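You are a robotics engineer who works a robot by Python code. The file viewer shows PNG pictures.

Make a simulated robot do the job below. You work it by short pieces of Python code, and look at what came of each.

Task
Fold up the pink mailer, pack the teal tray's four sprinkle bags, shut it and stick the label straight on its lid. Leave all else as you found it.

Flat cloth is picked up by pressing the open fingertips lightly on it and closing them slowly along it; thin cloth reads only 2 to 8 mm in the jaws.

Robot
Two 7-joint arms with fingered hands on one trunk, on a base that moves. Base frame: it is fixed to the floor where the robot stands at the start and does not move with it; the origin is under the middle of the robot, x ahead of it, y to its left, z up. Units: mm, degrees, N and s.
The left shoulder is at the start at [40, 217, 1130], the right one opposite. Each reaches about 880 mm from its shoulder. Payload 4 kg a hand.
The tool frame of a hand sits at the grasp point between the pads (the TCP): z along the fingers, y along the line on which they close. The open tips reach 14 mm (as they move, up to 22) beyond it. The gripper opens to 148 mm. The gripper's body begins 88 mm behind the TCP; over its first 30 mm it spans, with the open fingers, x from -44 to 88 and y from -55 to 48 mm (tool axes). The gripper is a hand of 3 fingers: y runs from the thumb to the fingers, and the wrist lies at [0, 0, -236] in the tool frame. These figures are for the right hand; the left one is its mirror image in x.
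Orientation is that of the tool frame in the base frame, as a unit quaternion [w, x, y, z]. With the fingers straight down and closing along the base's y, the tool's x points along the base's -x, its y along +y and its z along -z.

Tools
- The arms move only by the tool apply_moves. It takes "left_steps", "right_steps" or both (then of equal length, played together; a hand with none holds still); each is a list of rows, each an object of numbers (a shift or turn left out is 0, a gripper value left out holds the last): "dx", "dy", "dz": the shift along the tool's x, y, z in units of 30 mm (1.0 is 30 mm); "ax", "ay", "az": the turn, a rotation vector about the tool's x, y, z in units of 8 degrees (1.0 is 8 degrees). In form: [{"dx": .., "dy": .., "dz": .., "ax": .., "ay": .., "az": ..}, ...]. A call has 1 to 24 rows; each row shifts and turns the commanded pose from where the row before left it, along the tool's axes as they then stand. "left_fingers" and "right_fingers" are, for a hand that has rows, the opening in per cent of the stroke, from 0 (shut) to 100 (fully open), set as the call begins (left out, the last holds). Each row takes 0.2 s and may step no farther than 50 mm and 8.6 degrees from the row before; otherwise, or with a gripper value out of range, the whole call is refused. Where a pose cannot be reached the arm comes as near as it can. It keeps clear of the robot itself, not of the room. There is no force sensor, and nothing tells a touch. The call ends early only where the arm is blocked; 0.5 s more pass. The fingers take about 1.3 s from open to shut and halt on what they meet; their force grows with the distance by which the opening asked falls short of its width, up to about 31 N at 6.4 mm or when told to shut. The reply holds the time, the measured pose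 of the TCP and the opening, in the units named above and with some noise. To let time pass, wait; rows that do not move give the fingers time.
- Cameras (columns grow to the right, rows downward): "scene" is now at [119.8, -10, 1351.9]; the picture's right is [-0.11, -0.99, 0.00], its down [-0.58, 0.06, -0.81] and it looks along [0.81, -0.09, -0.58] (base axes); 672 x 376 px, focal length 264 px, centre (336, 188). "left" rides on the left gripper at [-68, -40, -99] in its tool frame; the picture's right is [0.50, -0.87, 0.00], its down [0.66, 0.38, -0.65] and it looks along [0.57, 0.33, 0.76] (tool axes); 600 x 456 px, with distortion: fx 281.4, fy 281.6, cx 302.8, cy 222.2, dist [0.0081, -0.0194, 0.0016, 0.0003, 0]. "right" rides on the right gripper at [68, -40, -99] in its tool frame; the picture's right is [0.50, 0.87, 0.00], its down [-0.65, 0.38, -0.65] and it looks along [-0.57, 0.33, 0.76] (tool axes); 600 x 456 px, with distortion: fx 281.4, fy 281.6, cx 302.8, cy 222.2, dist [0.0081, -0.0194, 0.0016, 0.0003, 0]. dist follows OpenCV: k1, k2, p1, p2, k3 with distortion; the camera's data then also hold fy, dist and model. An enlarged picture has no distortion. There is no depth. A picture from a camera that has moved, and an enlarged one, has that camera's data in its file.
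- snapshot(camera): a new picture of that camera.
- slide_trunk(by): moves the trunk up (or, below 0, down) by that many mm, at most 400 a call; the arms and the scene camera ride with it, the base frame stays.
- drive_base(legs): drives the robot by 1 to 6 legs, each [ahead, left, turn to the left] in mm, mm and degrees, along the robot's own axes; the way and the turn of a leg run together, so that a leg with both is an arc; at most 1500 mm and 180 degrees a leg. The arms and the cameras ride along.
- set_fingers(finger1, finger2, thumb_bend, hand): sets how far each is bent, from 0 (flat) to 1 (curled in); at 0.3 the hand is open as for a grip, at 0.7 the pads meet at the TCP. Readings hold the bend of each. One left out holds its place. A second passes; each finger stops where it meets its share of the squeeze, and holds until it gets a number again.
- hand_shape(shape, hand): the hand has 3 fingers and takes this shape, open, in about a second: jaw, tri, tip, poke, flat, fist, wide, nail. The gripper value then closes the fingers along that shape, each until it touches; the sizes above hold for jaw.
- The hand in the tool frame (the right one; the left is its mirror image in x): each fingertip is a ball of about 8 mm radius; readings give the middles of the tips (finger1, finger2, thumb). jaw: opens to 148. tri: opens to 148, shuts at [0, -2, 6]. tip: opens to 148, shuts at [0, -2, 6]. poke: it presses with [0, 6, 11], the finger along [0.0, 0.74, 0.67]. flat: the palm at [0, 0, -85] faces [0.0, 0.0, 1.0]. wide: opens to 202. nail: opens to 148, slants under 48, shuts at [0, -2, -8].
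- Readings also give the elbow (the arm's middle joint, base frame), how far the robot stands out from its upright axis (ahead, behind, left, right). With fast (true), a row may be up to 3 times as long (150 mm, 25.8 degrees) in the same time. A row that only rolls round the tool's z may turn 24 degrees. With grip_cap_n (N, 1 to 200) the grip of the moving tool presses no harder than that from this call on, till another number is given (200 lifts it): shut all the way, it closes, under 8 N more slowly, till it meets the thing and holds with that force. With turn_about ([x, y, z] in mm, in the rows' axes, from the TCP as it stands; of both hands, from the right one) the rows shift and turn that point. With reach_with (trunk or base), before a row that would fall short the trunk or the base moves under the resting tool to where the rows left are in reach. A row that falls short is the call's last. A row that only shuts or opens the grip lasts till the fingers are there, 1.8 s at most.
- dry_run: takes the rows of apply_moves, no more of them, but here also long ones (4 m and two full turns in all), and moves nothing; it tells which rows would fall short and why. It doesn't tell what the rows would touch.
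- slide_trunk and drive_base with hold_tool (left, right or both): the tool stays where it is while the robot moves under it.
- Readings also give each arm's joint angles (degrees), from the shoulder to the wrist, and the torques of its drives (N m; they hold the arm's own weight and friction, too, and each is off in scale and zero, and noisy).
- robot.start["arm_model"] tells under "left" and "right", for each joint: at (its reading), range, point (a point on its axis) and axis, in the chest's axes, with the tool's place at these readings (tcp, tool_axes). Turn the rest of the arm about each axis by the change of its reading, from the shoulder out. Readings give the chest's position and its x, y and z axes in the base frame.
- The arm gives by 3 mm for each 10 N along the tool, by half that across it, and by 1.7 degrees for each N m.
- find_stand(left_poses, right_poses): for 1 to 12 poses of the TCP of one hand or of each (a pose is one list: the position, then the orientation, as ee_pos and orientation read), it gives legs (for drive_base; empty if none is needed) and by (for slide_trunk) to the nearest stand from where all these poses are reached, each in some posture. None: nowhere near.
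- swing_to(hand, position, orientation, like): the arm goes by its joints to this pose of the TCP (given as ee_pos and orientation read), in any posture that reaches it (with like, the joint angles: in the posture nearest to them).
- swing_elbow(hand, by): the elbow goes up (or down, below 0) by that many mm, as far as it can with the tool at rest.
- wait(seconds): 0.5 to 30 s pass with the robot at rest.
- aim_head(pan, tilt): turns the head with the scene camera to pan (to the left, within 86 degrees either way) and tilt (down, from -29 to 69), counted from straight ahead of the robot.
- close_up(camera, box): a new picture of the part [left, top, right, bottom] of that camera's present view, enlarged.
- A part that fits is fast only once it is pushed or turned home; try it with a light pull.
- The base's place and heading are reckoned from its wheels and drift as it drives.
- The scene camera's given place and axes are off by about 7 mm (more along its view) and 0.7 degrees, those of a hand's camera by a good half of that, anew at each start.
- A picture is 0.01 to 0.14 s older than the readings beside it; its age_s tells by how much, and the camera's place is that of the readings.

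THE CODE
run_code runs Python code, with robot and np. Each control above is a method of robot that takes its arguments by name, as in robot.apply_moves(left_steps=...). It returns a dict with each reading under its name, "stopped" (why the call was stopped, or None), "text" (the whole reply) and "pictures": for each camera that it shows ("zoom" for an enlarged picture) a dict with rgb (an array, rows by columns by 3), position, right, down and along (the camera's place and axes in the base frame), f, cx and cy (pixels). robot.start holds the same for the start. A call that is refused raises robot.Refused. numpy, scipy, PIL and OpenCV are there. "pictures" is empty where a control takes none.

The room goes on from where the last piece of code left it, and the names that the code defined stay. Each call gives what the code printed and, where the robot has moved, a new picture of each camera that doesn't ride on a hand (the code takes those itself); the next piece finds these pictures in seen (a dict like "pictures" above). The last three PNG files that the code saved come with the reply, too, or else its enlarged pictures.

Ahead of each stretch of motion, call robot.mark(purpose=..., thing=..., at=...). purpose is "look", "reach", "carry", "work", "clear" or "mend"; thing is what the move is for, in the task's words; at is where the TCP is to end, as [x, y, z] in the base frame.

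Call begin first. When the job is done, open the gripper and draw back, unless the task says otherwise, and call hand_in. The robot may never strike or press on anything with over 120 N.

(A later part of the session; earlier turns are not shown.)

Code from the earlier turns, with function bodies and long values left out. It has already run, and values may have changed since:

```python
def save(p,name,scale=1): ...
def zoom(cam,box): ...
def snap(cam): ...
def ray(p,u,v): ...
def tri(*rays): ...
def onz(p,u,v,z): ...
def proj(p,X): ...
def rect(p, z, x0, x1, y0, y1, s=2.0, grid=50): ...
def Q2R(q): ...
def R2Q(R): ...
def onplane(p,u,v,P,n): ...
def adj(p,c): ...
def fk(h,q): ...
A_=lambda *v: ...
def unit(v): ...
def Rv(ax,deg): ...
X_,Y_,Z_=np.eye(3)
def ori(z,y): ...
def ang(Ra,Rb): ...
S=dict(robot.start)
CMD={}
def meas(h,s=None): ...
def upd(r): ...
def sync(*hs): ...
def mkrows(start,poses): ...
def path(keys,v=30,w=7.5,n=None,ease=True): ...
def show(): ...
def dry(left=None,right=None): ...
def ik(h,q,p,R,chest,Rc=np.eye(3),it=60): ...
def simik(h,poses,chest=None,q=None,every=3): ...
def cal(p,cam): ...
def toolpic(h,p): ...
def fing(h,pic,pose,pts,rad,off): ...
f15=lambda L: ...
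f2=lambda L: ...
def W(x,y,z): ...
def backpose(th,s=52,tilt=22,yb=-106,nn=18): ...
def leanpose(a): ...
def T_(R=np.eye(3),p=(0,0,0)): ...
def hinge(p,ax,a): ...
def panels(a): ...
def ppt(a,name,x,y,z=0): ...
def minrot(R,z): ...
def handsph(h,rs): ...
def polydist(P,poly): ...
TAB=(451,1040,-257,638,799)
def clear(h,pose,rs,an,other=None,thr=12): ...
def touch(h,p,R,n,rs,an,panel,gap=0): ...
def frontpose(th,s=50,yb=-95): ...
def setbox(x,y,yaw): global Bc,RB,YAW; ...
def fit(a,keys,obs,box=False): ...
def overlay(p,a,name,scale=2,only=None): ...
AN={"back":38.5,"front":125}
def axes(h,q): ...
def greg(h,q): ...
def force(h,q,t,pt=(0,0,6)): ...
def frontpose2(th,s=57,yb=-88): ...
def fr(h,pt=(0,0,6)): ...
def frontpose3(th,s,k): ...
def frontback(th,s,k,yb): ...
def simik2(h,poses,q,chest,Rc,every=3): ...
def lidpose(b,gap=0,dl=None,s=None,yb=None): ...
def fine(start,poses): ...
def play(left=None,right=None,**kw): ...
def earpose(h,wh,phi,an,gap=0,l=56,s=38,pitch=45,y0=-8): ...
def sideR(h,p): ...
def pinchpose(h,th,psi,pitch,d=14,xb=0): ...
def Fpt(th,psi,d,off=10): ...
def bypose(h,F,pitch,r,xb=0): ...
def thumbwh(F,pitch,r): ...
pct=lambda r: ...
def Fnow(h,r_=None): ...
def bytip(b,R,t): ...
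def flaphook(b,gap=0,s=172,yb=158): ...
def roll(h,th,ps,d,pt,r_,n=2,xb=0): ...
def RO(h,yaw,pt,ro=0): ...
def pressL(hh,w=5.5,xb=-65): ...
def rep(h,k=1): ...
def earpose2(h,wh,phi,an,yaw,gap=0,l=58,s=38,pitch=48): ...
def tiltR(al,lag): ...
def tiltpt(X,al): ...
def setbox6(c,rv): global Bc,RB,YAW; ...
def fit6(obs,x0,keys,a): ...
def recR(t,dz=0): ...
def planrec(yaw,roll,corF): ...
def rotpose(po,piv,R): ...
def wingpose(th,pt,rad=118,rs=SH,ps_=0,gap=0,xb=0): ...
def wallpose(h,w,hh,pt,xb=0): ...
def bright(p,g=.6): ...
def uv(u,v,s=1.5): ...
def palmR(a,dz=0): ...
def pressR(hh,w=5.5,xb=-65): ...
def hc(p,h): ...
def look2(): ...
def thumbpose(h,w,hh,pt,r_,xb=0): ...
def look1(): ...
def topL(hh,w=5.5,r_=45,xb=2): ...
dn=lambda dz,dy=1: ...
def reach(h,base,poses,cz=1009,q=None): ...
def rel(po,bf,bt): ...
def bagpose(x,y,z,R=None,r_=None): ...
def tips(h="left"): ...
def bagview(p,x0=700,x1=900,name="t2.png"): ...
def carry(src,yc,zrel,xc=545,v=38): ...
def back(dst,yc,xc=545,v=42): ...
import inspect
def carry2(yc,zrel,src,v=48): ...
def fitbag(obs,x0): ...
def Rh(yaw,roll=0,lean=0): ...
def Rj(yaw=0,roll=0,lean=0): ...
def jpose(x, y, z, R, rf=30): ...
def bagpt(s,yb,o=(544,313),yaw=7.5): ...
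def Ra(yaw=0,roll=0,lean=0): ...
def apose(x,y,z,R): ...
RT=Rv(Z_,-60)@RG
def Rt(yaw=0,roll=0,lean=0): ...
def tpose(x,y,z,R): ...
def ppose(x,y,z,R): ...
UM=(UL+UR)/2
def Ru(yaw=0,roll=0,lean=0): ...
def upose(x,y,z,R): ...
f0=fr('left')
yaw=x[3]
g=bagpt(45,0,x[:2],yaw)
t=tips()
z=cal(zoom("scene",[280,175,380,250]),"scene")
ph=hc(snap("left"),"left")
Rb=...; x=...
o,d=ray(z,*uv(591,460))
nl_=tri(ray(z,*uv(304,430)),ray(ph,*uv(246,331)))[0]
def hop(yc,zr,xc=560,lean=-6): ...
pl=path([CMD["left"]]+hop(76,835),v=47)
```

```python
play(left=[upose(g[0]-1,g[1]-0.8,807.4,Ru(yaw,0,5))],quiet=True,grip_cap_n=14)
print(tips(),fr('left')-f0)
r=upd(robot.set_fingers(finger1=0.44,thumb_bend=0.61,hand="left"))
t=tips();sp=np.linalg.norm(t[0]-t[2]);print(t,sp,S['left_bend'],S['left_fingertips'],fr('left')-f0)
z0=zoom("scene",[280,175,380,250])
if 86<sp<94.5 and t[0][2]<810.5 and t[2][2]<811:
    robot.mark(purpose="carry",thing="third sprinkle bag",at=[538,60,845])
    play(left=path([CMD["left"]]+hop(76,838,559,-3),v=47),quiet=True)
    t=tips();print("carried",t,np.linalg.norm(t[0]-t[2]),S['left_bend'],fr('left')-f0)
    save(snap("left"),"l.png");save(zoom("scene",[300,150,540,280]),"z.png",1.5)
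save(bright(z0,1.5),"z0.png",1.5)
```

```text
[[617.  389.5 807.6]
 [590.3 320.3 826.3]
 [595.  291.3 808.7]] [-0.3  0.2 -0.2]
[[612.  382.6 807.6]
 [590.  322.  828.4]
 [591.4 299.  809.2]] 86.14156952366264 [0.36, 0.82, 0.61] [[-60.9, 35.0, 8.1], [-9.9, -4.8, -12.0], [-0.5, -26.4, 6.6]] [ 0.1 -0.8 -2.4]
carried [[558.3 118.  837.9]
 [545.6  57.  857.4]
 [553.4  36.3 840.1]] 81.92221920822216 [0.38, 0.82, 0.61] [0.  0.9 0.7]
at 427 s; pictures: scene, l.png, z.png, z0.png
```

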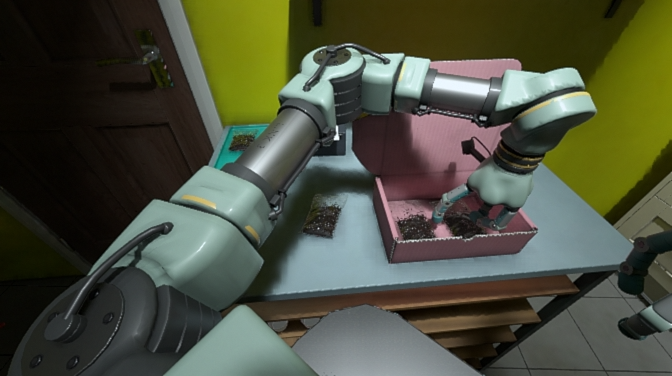

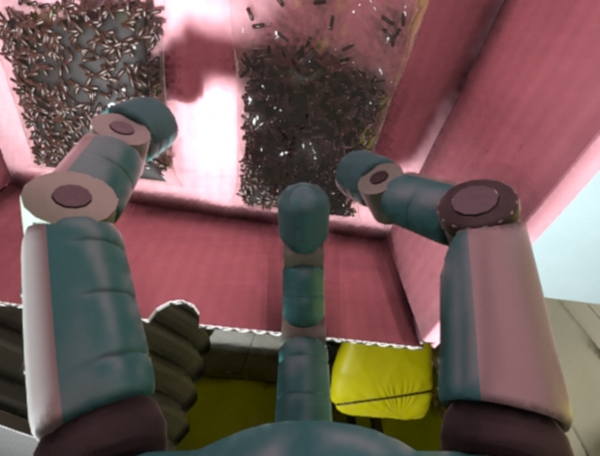

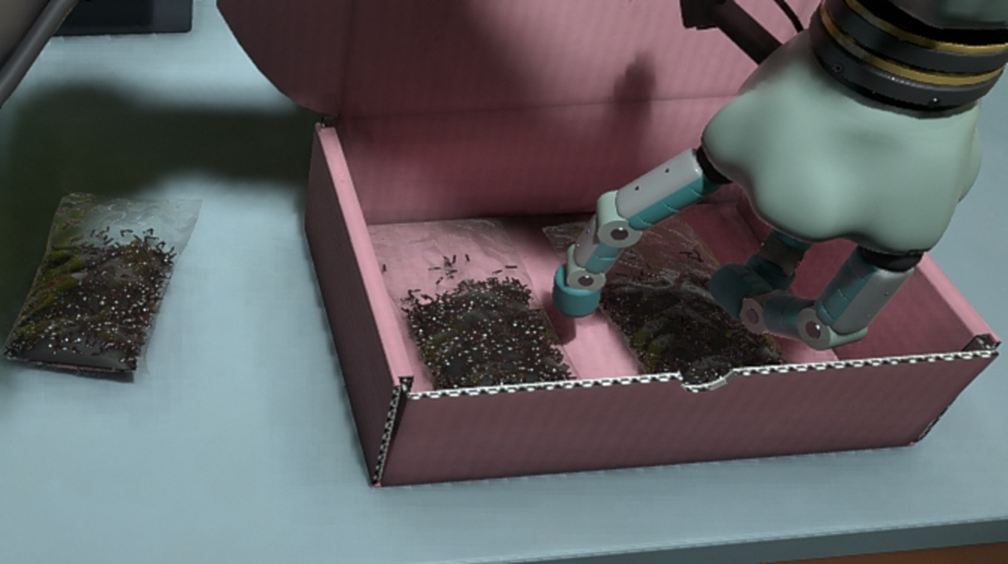

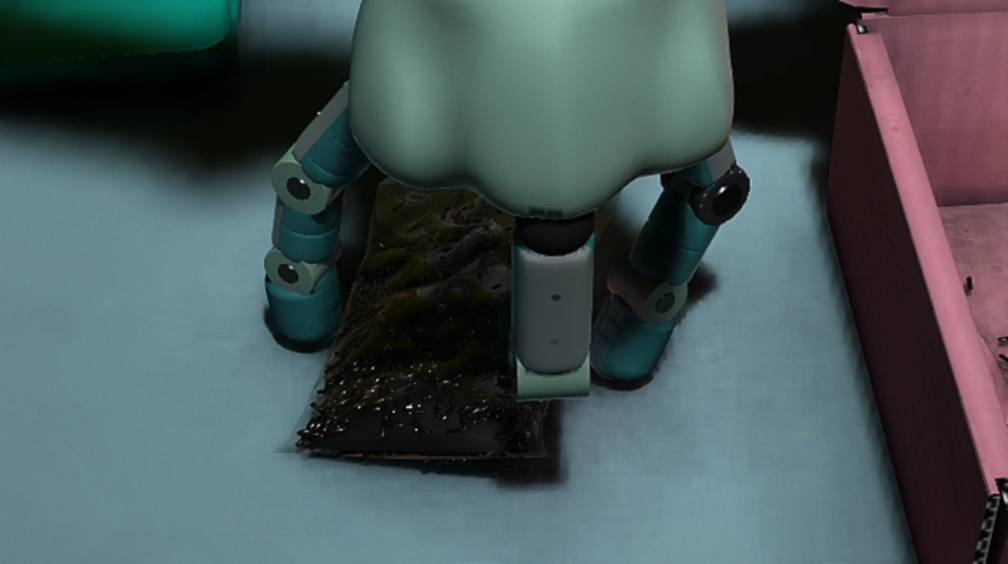

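```python
z=cal(zoom("scene",[280,175,370,250]),"scene"); save(bright(z,1.5),"z.png",1.5)
p=cal(snap("scene"),"scene")
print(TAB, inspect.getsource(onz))
rect(bright(p,1.3),799,400,1060,250,760,1.6,50).save("t.png")
```

```text
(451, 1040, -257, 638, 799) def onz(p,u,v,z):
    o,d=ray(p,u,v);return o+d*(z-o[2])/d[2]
at 427 s; pictures: z.png, t.png
```

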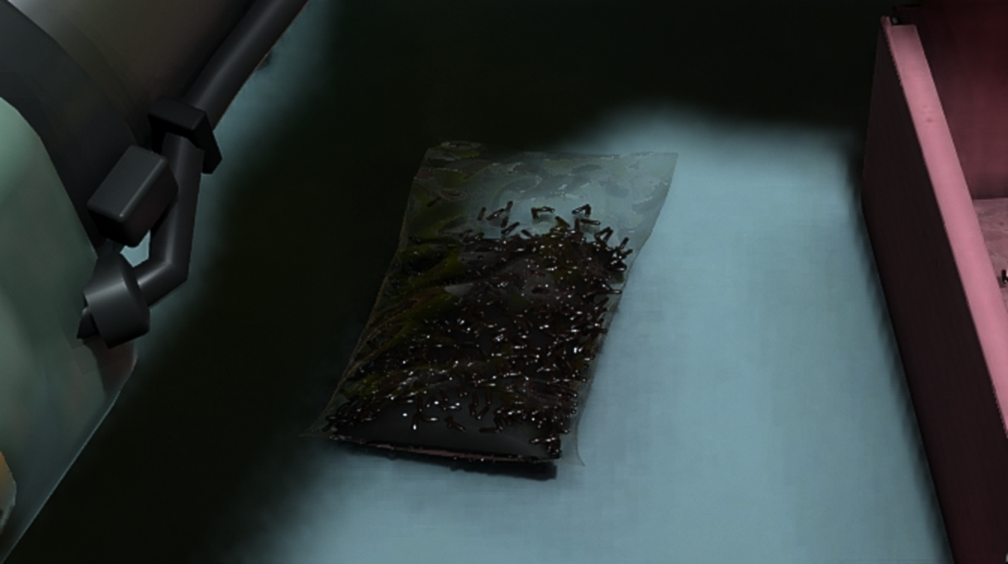

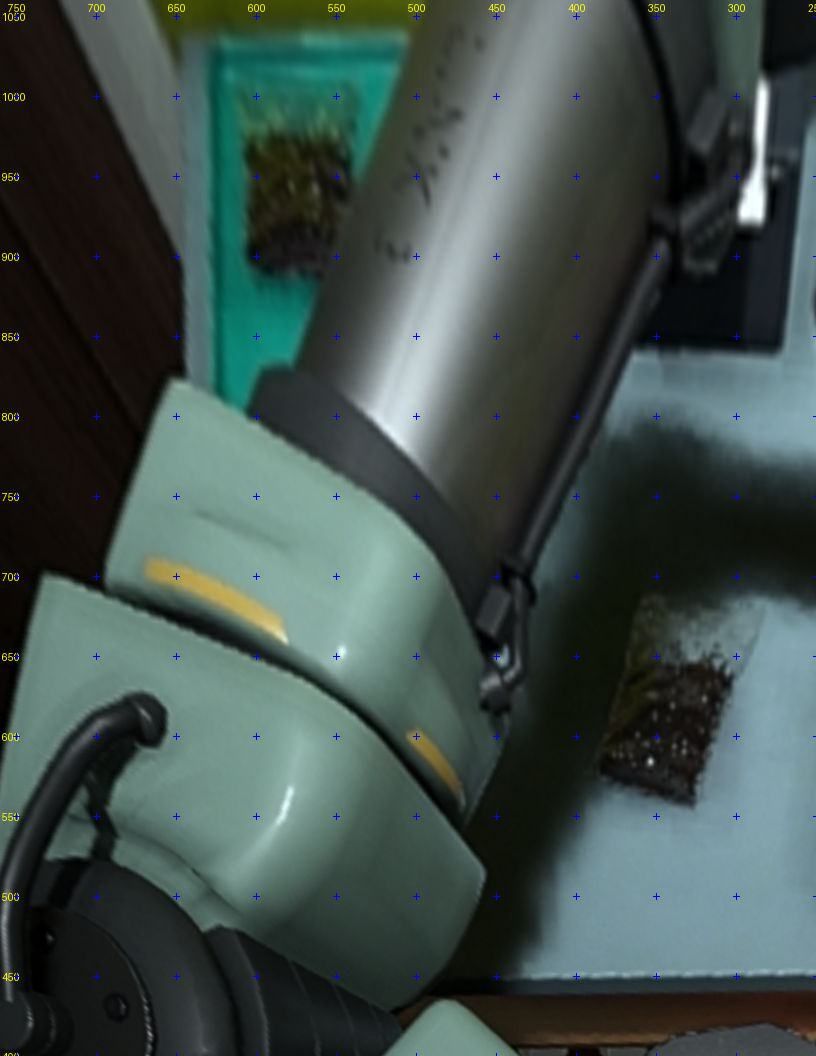

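```python
c={k:onz(z,*uv(*u),zz) for k,u,zz in (("nl",(300,435),806.5),("nr",(585,465),816),("fl",(428,148),799.5),("fr",(678,153),808))}
print(c);nm=(c['nl']+c['nr'])/2;fm=(c['fl']+c['fr'])/2;yaw=np.degrees(np.arctan2(*(fm-nm)[1::-1]));print(nm,yaw,np.linalg.norm(fm-nm))
rD=24
DM=(A_(.866*rD,.5*rD,6.5)+A_(0,-rD,6.5))/2     # midpoint of finger2 and thumb tips
def Rd(yaw=0,lean=4,roll=0): return Rv(Z_,yaw)@Rv(X_,roll)@Rv(Y_,lean)@Rv(Z_,30)@RT
def dpose(x,y,z,R): return A_(x,y,z)-R@DM,R
print(Rd(0,0)@A_(.866*rD,.5*rD,0),Rd(0,0)@A_(0,-rD,0),Rd(0,0)@A_(-.866*rD,.5*rD,0))
g=bagpt(48,0,nm[:2],yaw);print(g)
RA=Ru(0,0,-3)
k=[CMD["left"],upose(559,78,878,RA),upose(553,120,908,RA),upose(553,290,908,RA),dpose(g[0]-12,g[1]-2,872,Rd(yaw)),dpose(g[0]-1,g[1]-1.5,834,Rd(yaw))]
pl=path(k,v=44);print(len(pl))
k2=[pl[-1],dpose(g[0]-1,g[1]-1.5,824,Rd(yaw)),dpose(612,590,824,Rd(0)),tpose(612,605,803,Rt(0,-8)),tpose(612,590,870,Rt(0,0))]
_=dry(pl[::2]+k2,None)
```

```text
{'nl': array([569.3, 394. , 806.5]), 'nr': array([546.1, 319.7, 816. ]), 'fl': array([684.6, 358.7, 799.5]), 'fr': array([667.2, 282.4, 808. ])}
[557.7 356.9 811.2] -17.067547103041537 123.90273044455338
[-20.8 -12.    0. ] [ 20.8 -12.    0. ] [-0. 24.  0.]
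[603.6 342.8   0. ]
11
every row is in reach
left fingertips at the last pose, as now bent (base frame): [[622.0, 649.0, 867.0], [598.0, 592.0, 888.0], [600.0, 570.0, 870.0]]
at 427 s; pictures: scene
```

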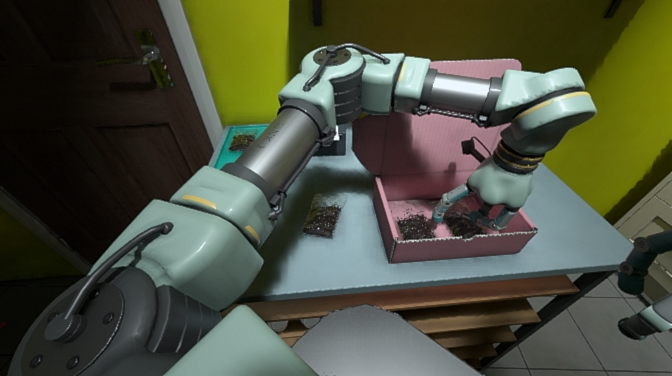

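```python
robot.mark(purpose="mend",thing="third sprinkle bag, slide it to the table's left edge",at=[612,602,831])
play(left=path(k[:3],v=40),quiet=True)
play(left=path(k[2:]+[dpose(g[0]-1,g[1]-1.5,828,Rd(yaw))],v=44),lf=pct(rD),quiet=True)
f0=fr('left');t=tips();print(t,S['left_bend'],f0)
play(left=[dpose(g[0]-1,g[1]-1.5,823.5,Rd(yaw))],quiet=True)
t=tips();print(t,fr('left')-f0)
ph=hc(snap("left"),"left");save(bright(ph,1.5),"l.png",1.5)
z=cal(zoom("scene",[275,175,375,250]),"scene"); save(bright(z,1.5),"z.png",1.5)
```

```text
[[614.3 376.5 824.4]
 [588.3 350.1 827.4]
 [622.9 337.6 823.2]] [0.62, 0.64, 0.61] [ 0.2  0.4 -2.4]
[[615.3 377.6 823.9]
 [586.9 350.2 828. ]
 [623.9 336.6 823.8]] [-0.  -0.  -8.1]
at 431 s; pictures: scene, l.png, z.png
```

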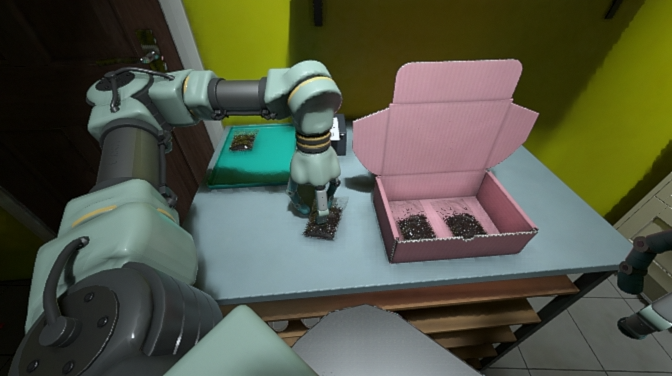

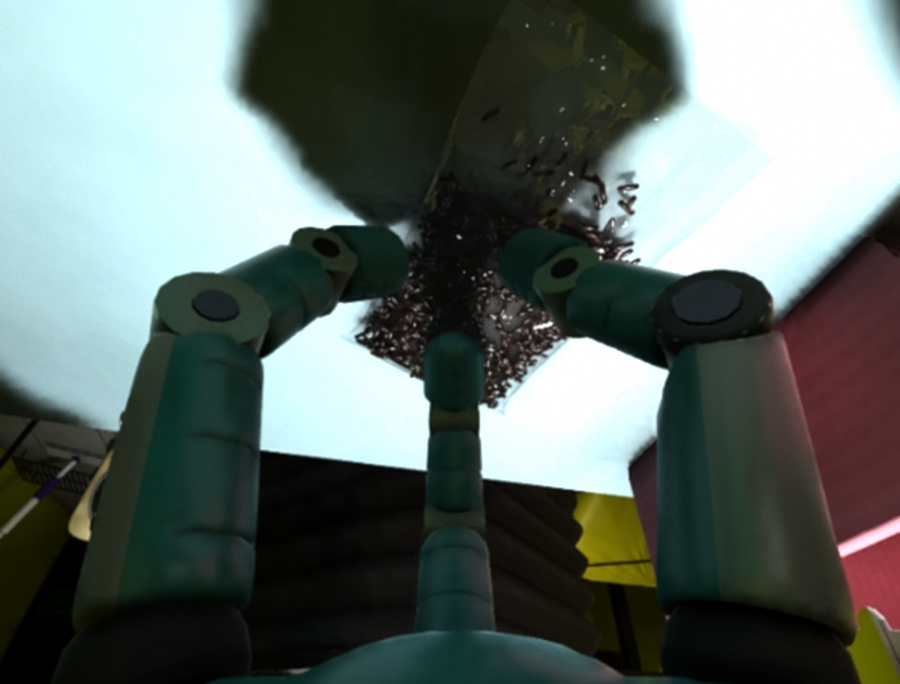

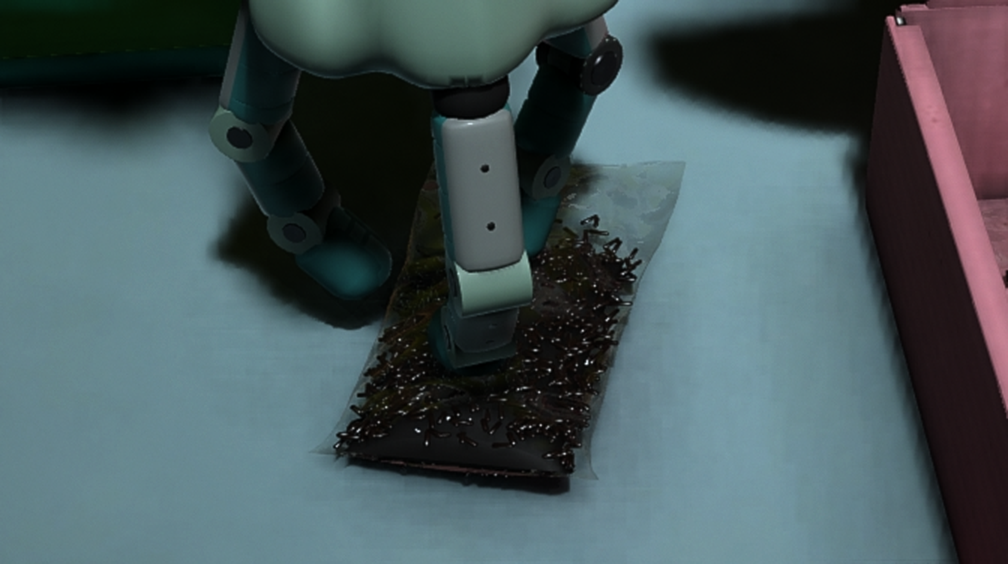

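```python
k=[CMD["left"],dpose(605,380,825.5,Rd(-14)),dpose(612,566,825.5,Rd(0))]
play(left=path(k,v=30),quiet=True)
t=tips();print(t,fr('left')-f0,S['left_joint angles'],S['left_elbow'])
ph=hc(snap("left"),"left");save(bright(ph,1.2),"l.png",1.5)
rect(bright(ph,1.3),799,520,760,500,720,3.5,20).save("t.png")
z=cal(zoom("scene",[150,150,300,260]),"scene"); save(bright(z,1.5),"z.png",1.5)
```

```text
[[617.  601.7 825.3]
 [596.3 565.9 827.2]
 [637.3 565.  824.9]] [ 0.8 -0.8  0.1] [106.4, 107.3, -88.3, 129.3, -131.5, 138.2, -16.2] [492.3, 808.0, 986.7]
at 434 s; pictures: scene, l.png, t.png, z.png
```

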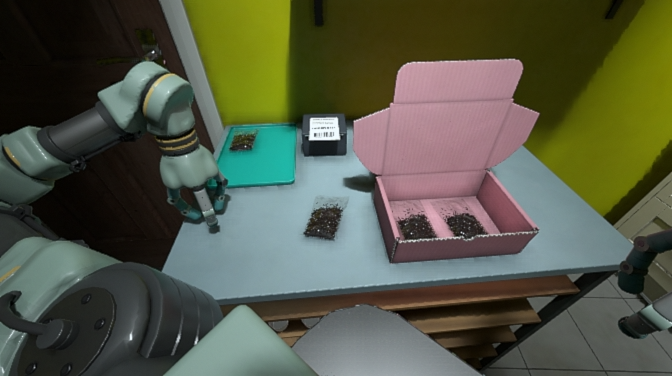

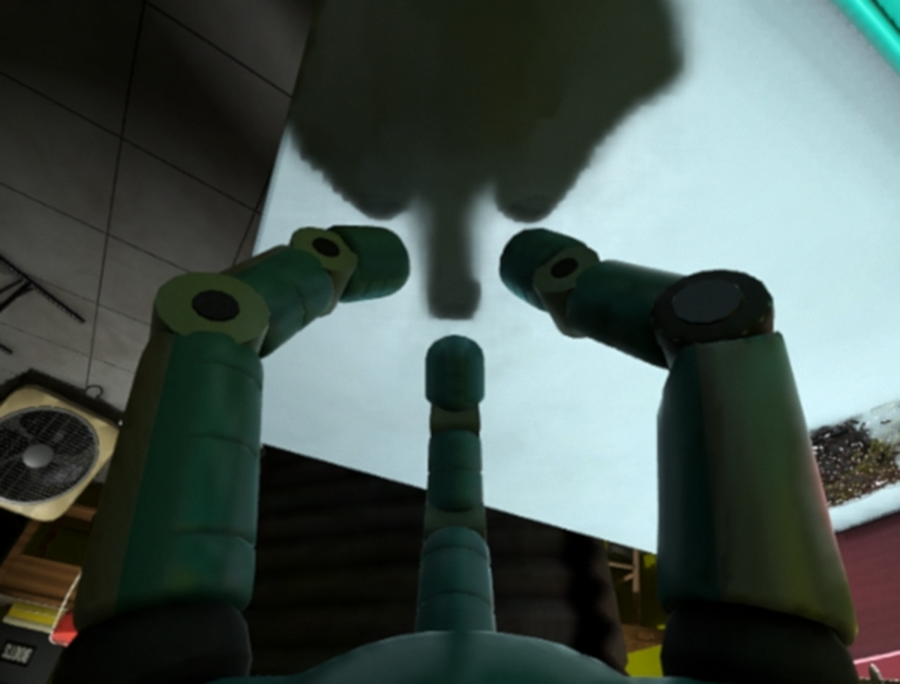

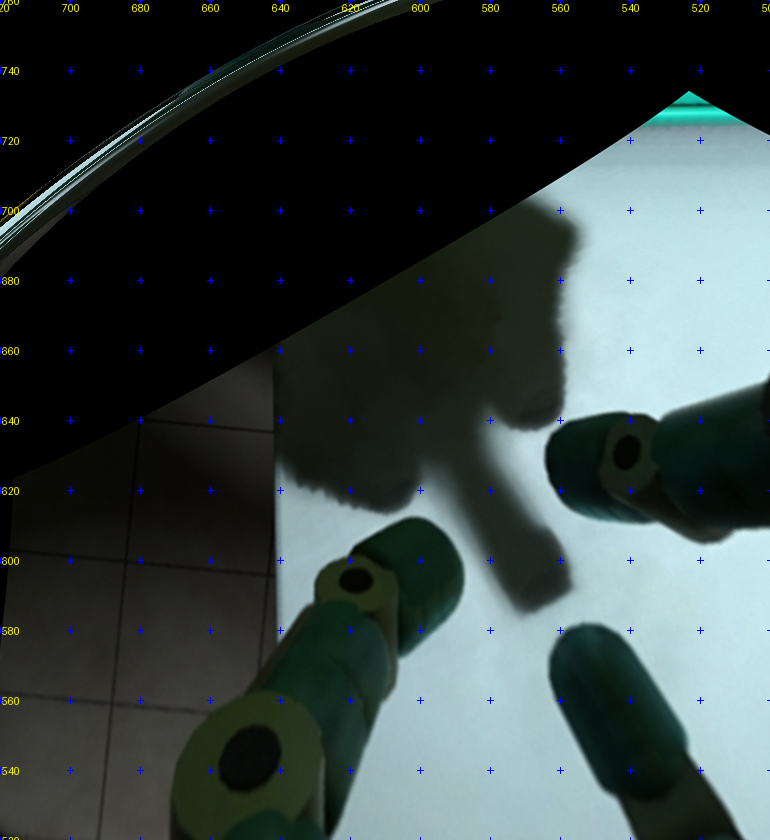

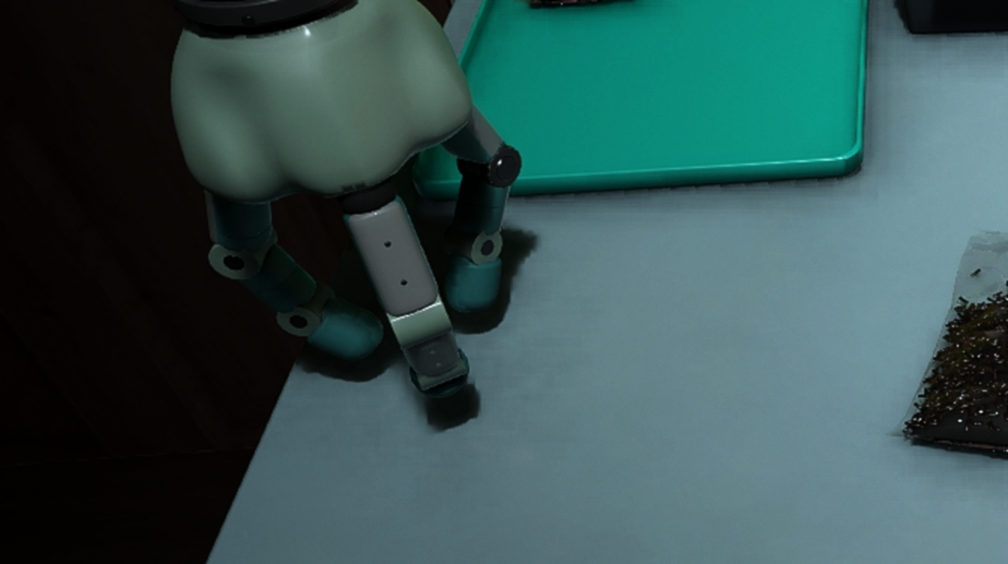

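```python
robot.mark(purpose="reach",thing="fourth sprinkle bag",at=[925,560,820])
k=[CMD["left"],dpose(660,565,852,Rd(18)),bagpose(800,562,860,Rh(-25)),bagpose(896,560,850,Rh(0,-4))]
pl=path(k,v=36,w=8);print(len(pl));_=dry(pl,None)
play(left=pl,lf=pct(58),quiet=True,grip_cap_n=8)
r=upd(robot.set_fingers(thumb_bend=0.93,hand="left"))
t=tips();print(t,S['left_bend'],S['left_joint angles']);f0=fr('left');print(f0)
ph=hc(snap("left"),"left");save(bright(ph,1.2),"l.png",1.5)
bagview(bright(ph,1.2),830,1020,"t2.png")
z=cal(zoom("scene",[205,112,285,165]),"scene"); save(bright(z,1.5),"z.png",1.5)
```

```text
12
every row is in reach
left fingertips at the last pose, as now bent (base frame): [[913.0, 582.0, 849.0], [912.0, 540.0, 852.0], [948.0, 561.0, 850.0]]
[[892.9 609.7 846.8]
 [894.1 510.  854.7]
 [945.1 560.3 854.6]] [0.43, 0.43, 0.59] [99.1, 67.9, -83.3, 42.0, -139.6, 126.3, -28.1]
[-0.6  1.2 -0.2]
at 438 s; pictures: scene, l.png, t2.png, z.png
```

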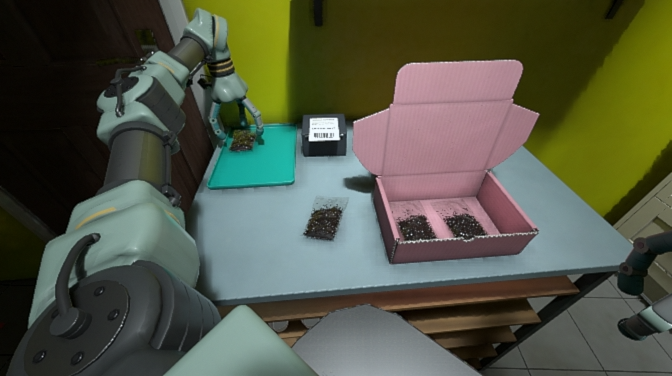

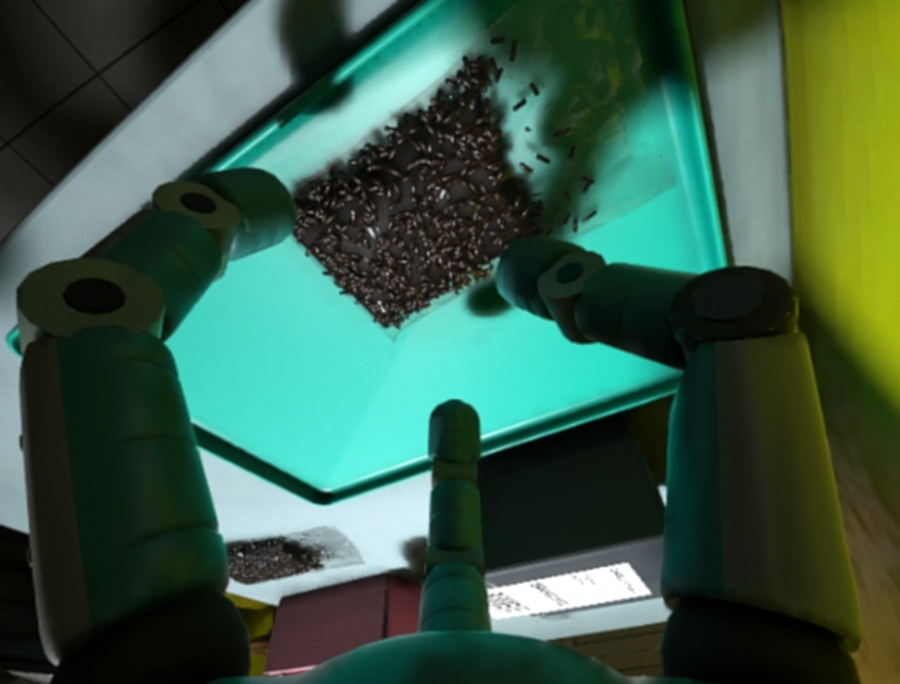

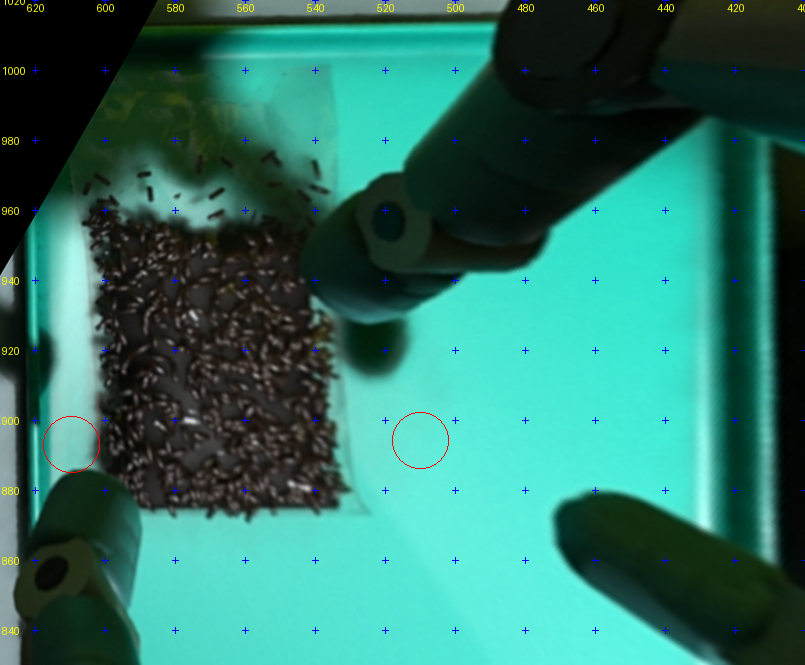

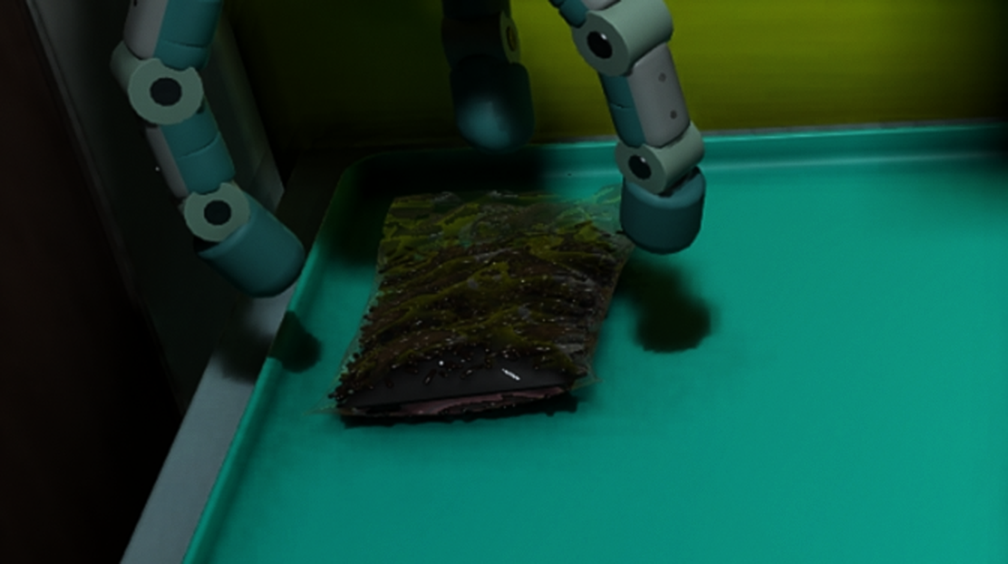

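```python
FL=A_(-50,29,6)
def lpose(x,y,z,R): return A_(x,y,z)-R@FL,R     # by the left (finger1) tip
R4=Rh(2,-6)
play(left=path([CMD["left"],lpose(899,606,834,R4)],n=4,ease=False),quiet=True,grip_cap_n=16)
print(tips(),S['left_bend'])
assert S['left_bend'][2]>0.8
k=[CMD["left"],lpose(899,605.5,818,R4),lpose(899,588,816,R4),lpose(899,598,816,R4),lpose(898,598.5,813.3,R4)]
play(left=path(k,v=8,ease=False),quiet=True,grip_cap_n=8)
t=tips();print(t,S['left_bend'],fr('left')-f0)
ph=hc(snap("left"),"left");save(bright(ph,1.2),"l.png",1.5)
z=cal(zoom("scene",[210,115,285,165]),"scene"); save(bright(z,1.5),"z.png",1.5)
```

```text
[[899.8 606.6 833.9]
 [904.1 507.3 845.4]
 [908.8 561.2 874.5]] [0.43, 0.43, 0.96]
[[898.2 597.7 812.9]
 [902.5 498.4 824.4]
 [907.3 552.8 858.4]] [0.43, 0.43, 0.94] [ 0.2 -0.1 -0.7]
at 442 s; pictures: scene, l.png, z.png
```

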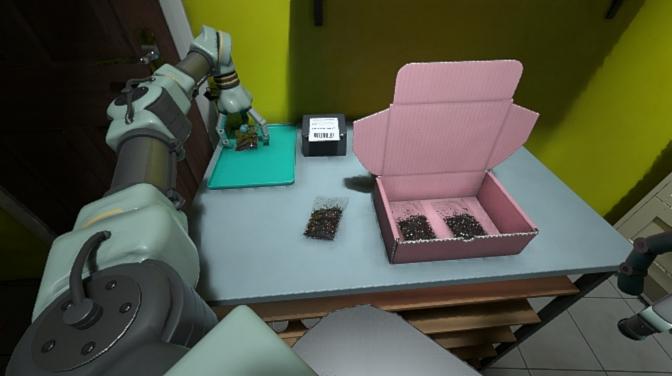

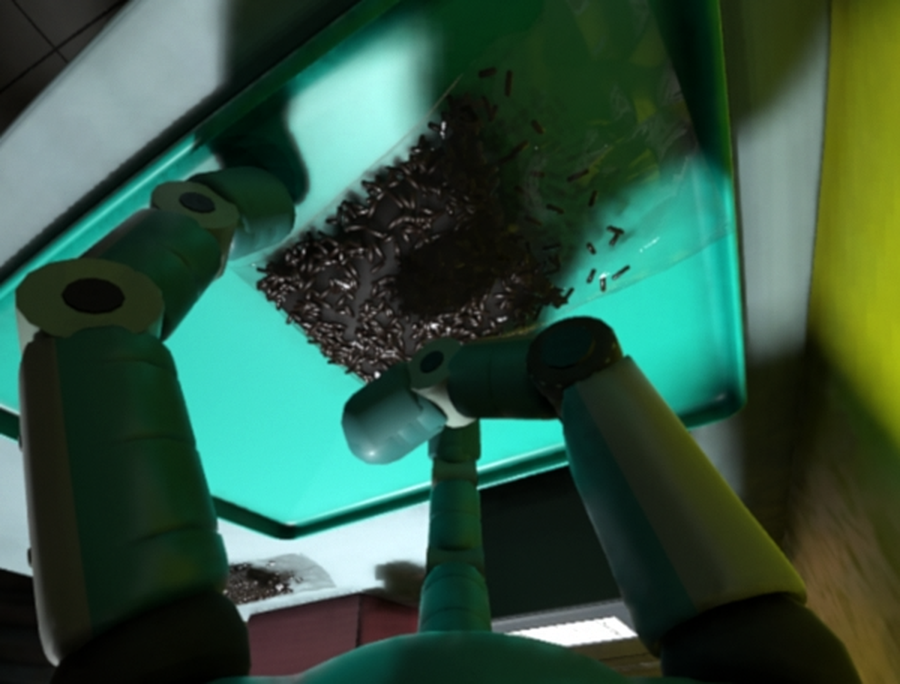

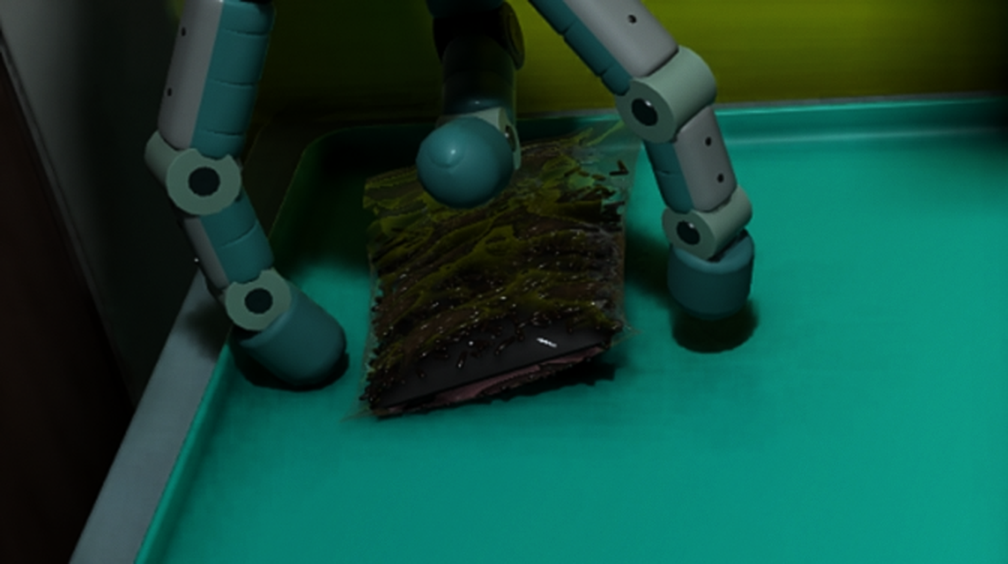

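```python
x,Rb=fitbag([(z,"nl",*uv(344,418)),(z,"nr",*uv(637,328)),(z,"fl",*uv(364,180)),(ph,"nl",*uv(238,263)),(ph,"fr",*uv(731,235))],[876,552,815,8,3,-14])
print(x[:3]+Rb@A_(27,37.6,0),x[:3]+Rb@A_(27,-37.6,0))
```

```text
[878.9 550.3 811.5   9.1   0.7 -12.7] rms 0.75 {'nl': array([873., 586., 803.]), 'nr': array([885., 514., 820.]), 'fl': array([999., 607., 802.]), 'fr': array([1011.,  534.,  818.])}
tips in bag frame [[ 26.5  42.3  11.4]
 [ 15.  -56.5   0.8]
 [ 27.8 -12.4  45.7]]
[899.7 590.8 802.9] [911.5 518.4 819.4]
at 442 s; pictures: none, as the robot has not moved
```

```python
R4=Rh(9,-5.5)
play(left=path([CMD["left"],lpose(896.5,603.5,813.6,R4)],n=2,ease=False),quiet=True)
t=tips();print(t,S['left_bend'],fr('left')-f0)
z=cal(zoom("scene",[210,115,285,165]),"scene"); save(bright(z,1.5),"z0.png",1.5)
r=upd(robot.set_fingers(finger1=0.50,finger2=0.52,hand="left"))
t=tips();print(t,np.linalg.norm(t[0]-t[1]),S['left_bend'],fr('left')-f0)
ph=hc(snap("left"),"left");save(bright(ph,1.2),"l.png",1.5)
z=cal(zoom("scene",[210,115,285,165]),"scene"); save(bright(z,1.5),"z.png",1.5)
```

```text
[[896.9 603.1 814.2]
 [913.4 505.1 825.1]
 [912.5 559.4 857.1]] [0.43, 0.43, 0.95] [0.8 0.1 0.1]
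[[906.1 594.6 815.8]
 [919.2 515.7 824.1]
 [910.7 559.7 856.5]] 80.40304720593619 [0.5, 0.49, 0.93] [ 0.4  0.1 -2.3]
at 445 s; pictures: scene, z0.png, l.png, z.png
```

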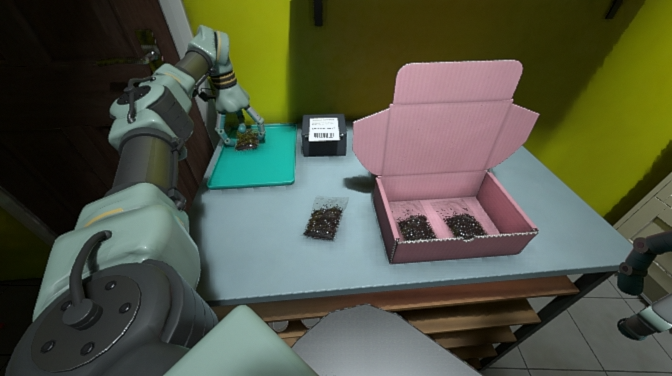

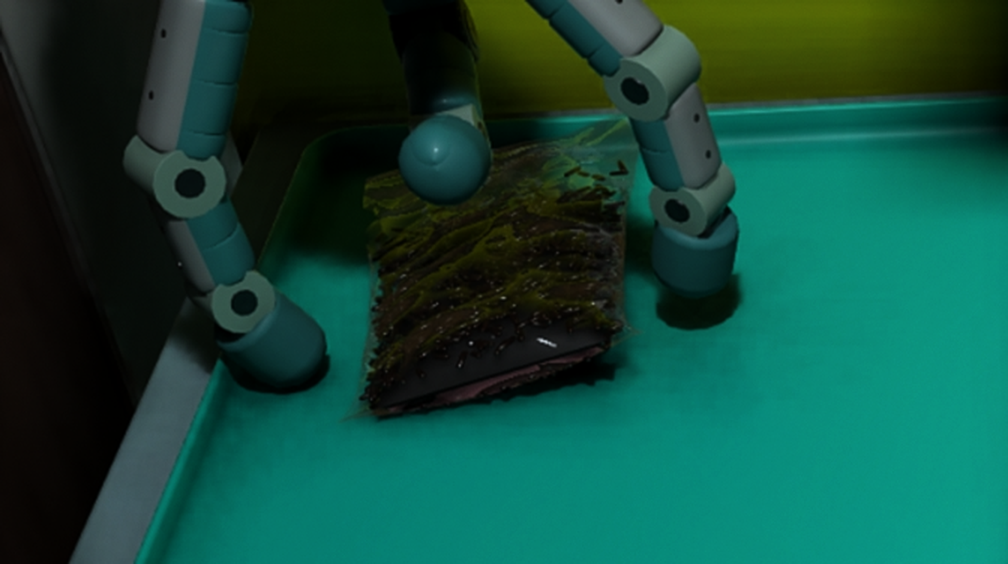

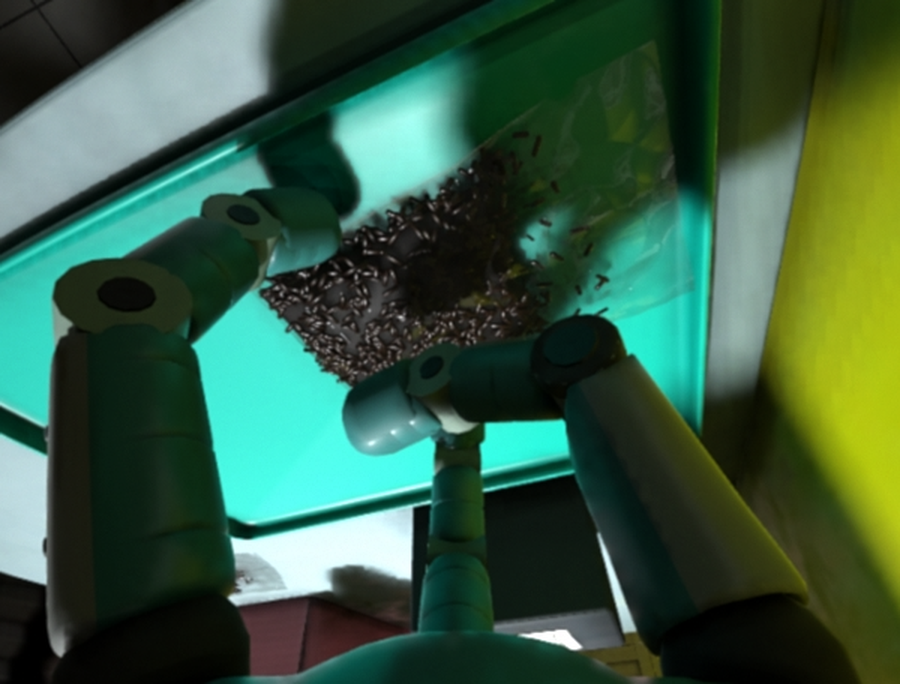

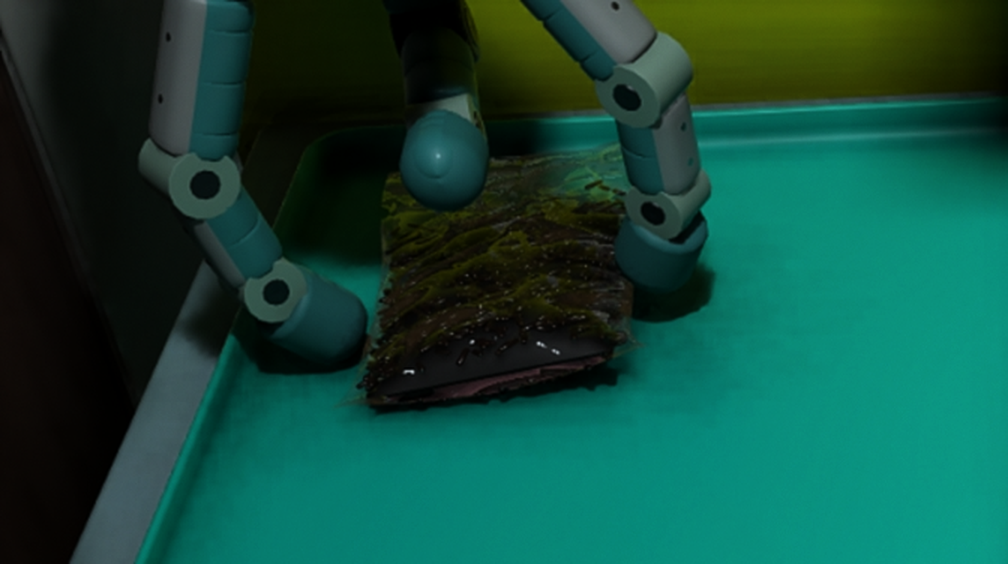

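```python
x,Rb=fitbag([(z,"nl",*uv(335,405)),(z,"nr",*uv(643,344)),(z,"fl",*uv(386,175)),(ph,"fl",*uv(655,41)),(ph,"fr",*uv(697,290))],[876,552,815,8,3,-7])
print(x[:3]+Rb@A_(27,37.6,0),x[:3]+Rb@A_(27,-37.6,0))
zz=zoom("scene",[222,132,252,152]);save(bright(zz,2.0),"z.png",1.4)
```

```text
[878.8 550.1 811.8   6.4   2.3  -7.2] rms 0.79 {'nl': array([874., 587., 807.]), 'nr': array([883., 513., 816.]), 'fl': array([1001.,  602.,  802.]), 'fr': array([1010.,  527.,  811.])}
tips in bag frame [[ 31.9  40.2  10.4]
 [ 35.9 -40.1   8.8]
 [ 31.    0.2  46.4]]
[901.3 590.2 806. ] [909.9 516.1 815.4]
at 445 s; pictures: z.png
```

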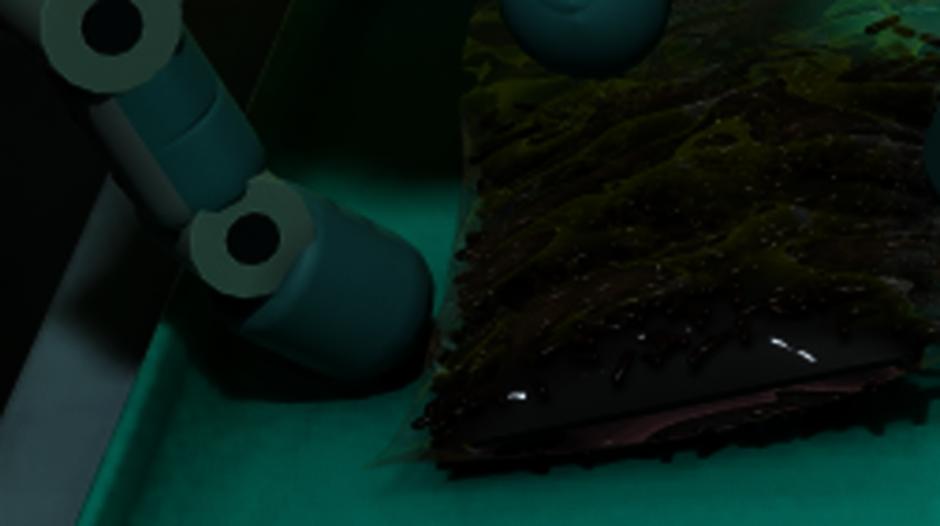

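```python
yaw=x[3];g=bagpt(25,0,x[:2],yaw);print(g)
R4=Ra(yaw,-6)
pl=path([CMD["left"],lpose(896,601,826,Rh(7,-5.5)),apose(g[0],g[1]-1,838,R4)],v=16,w=6);_=dry(pl,None)
play(left=pl,quiet=True,grip_cap_n=16)
r=upd(robot.set_fingers(finger1=0.325,finger2=0.54,hand="left"))
play(left=path([CMD["left"],apose(g[0],g[1]-1,824,R4)],n=3,ease=False),quiet=True)
t=tips();print(t,S['left_bend'],S['left_fingertips']);f0=fr('left');print(f0)
ph=hc(snap("left"),"left");save(bright(ph,1.2),"l.png",1.5)
z=cal(zoom("scene",[210,115,285,165]),"scene"); save(bright(z,1.5),"z.png",1.5)
```

```text
[903.6 552.9   0. ]
every row is in reach
left fingertips at the last pose, as now bent (base frame): [[912.0, 575.0, 837.0], [904.0, 495.0, 845.0], [905.0, 540.0, 878.0]]
[[897.3 605.  820.8]
 [909.5 506.  830.9]
 [906.  539.6 867.2]] [0.32, 0.56, 0.94] [[-68.2, 38.9, 5.7], [29.6, 16.8, 5.9], [0.3, 22.9, -33.7]]
[ 0.3  1.  -1.5]
at 448 s; pictures: scene, l.png, z.png
```

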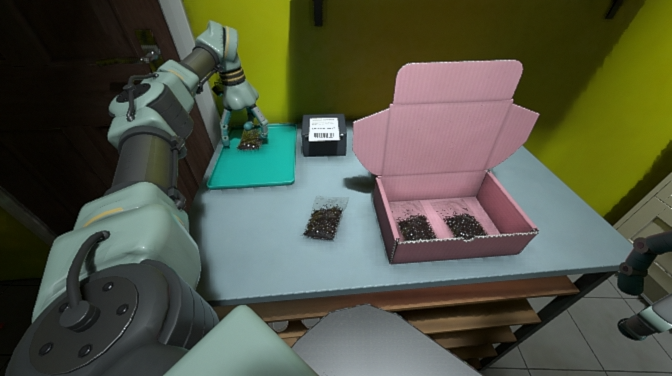

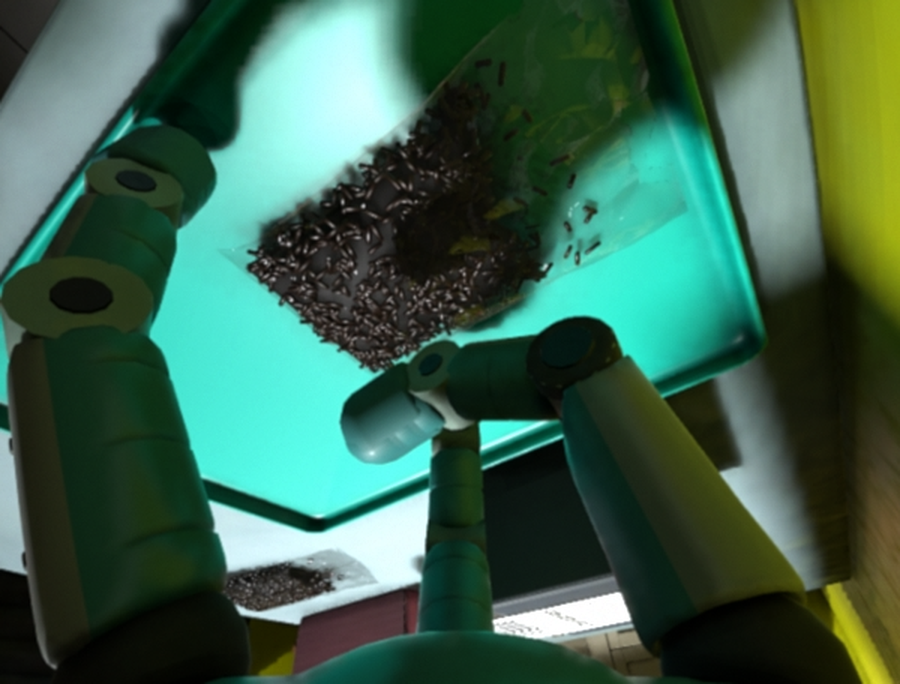

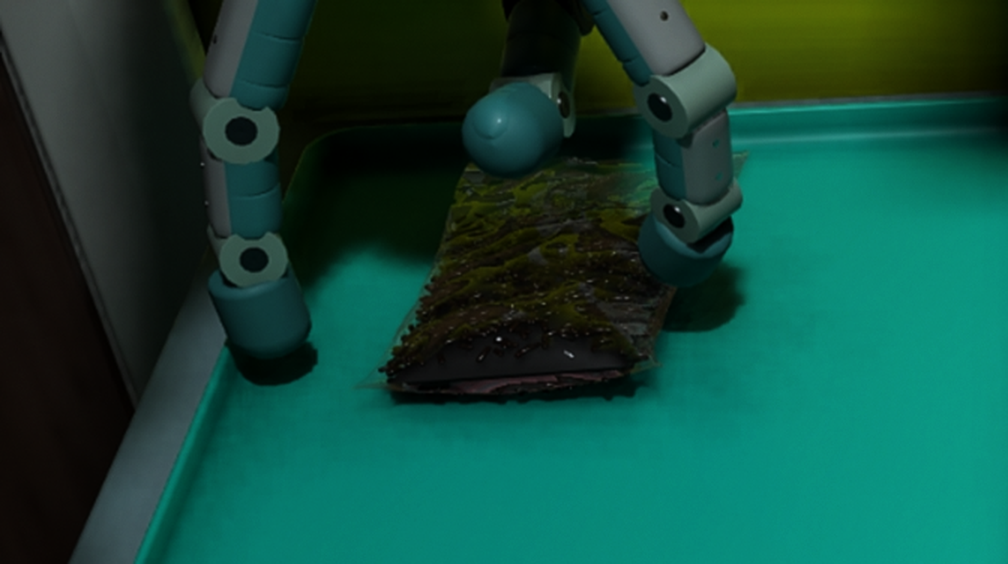

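```python
x,Rb=fitbag([(z,"nl",*uv(355,386)),(z,"nr",*uv(661,366)),(z,"fl",*uv(466,162)),(z,"fr",*uv(748,152)),(ph,"nl",*uv(217,250)),(ph,"fr",*uv(687,209))],[880,545,815,-4,3,-7])
print(x[:3]+Rb@A_(25,37.6,0),x[:3]+Rb@A_(25,-37.6,0))
```

```text
[876.1 545.5 812.8  -2.2   4.4  -1.9] rms 1.12 {'nl': array([877., 583., 811.]), 'nr': array([875., 508., 814.]), 'fl': array([1004.,  579.,  802.]), 'fr': array([1002.,  503.,  804.])}
tips in bag frame [[ 18.3  59.9  11.5]
 [ 33.4 -38.9  19.5]
 [ 25.8  -6.6  56.4]]
[902.3 582.1 809.6] [899.7 507.  812.1]
at 448 s; pictures: none, as the robot has not moved
```

```python
yaw=x[3];g=bagpt(26,-1.5,x[:2],yaw);print(g)
R4=Ra(yaw,-1.2)
play(left=path([CMD["left"],apose(g[0]-1,g[1]-1.5,826,R4),apose(g[0]-1,g[1]-1.5,811.6,R4)],v=9,w=5,ease=False),quiet=True,grip_cap_n=9)
t=tips();print(t,S['left_bend'],np.round((t-x[:3])@Rb,1),fr('left')-f0)
ph=hc(snap("left"),"left");save(bright(ph,1.2),"l.png",1.5)
z=cal(zoom("scene",[210,115,285,165]),"scene"); save(bright(z,1.5),"z.png",1.5)
```

```text
[902. 543.   0.]
[[902.9 594.4 813. ]
 [899.7 494.2 815.1]
 [901.1 525.6 856.1]] [0.32, 0.56, 0.94] [[ 24.8  49.8   3.8]
 [ 25.3 -50.4   2.6]
 [ 22.3 -20.4  44.5]] [-0.6  0.4  0.9]
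at 450 s; pictures: scene, l.png, z.png
```

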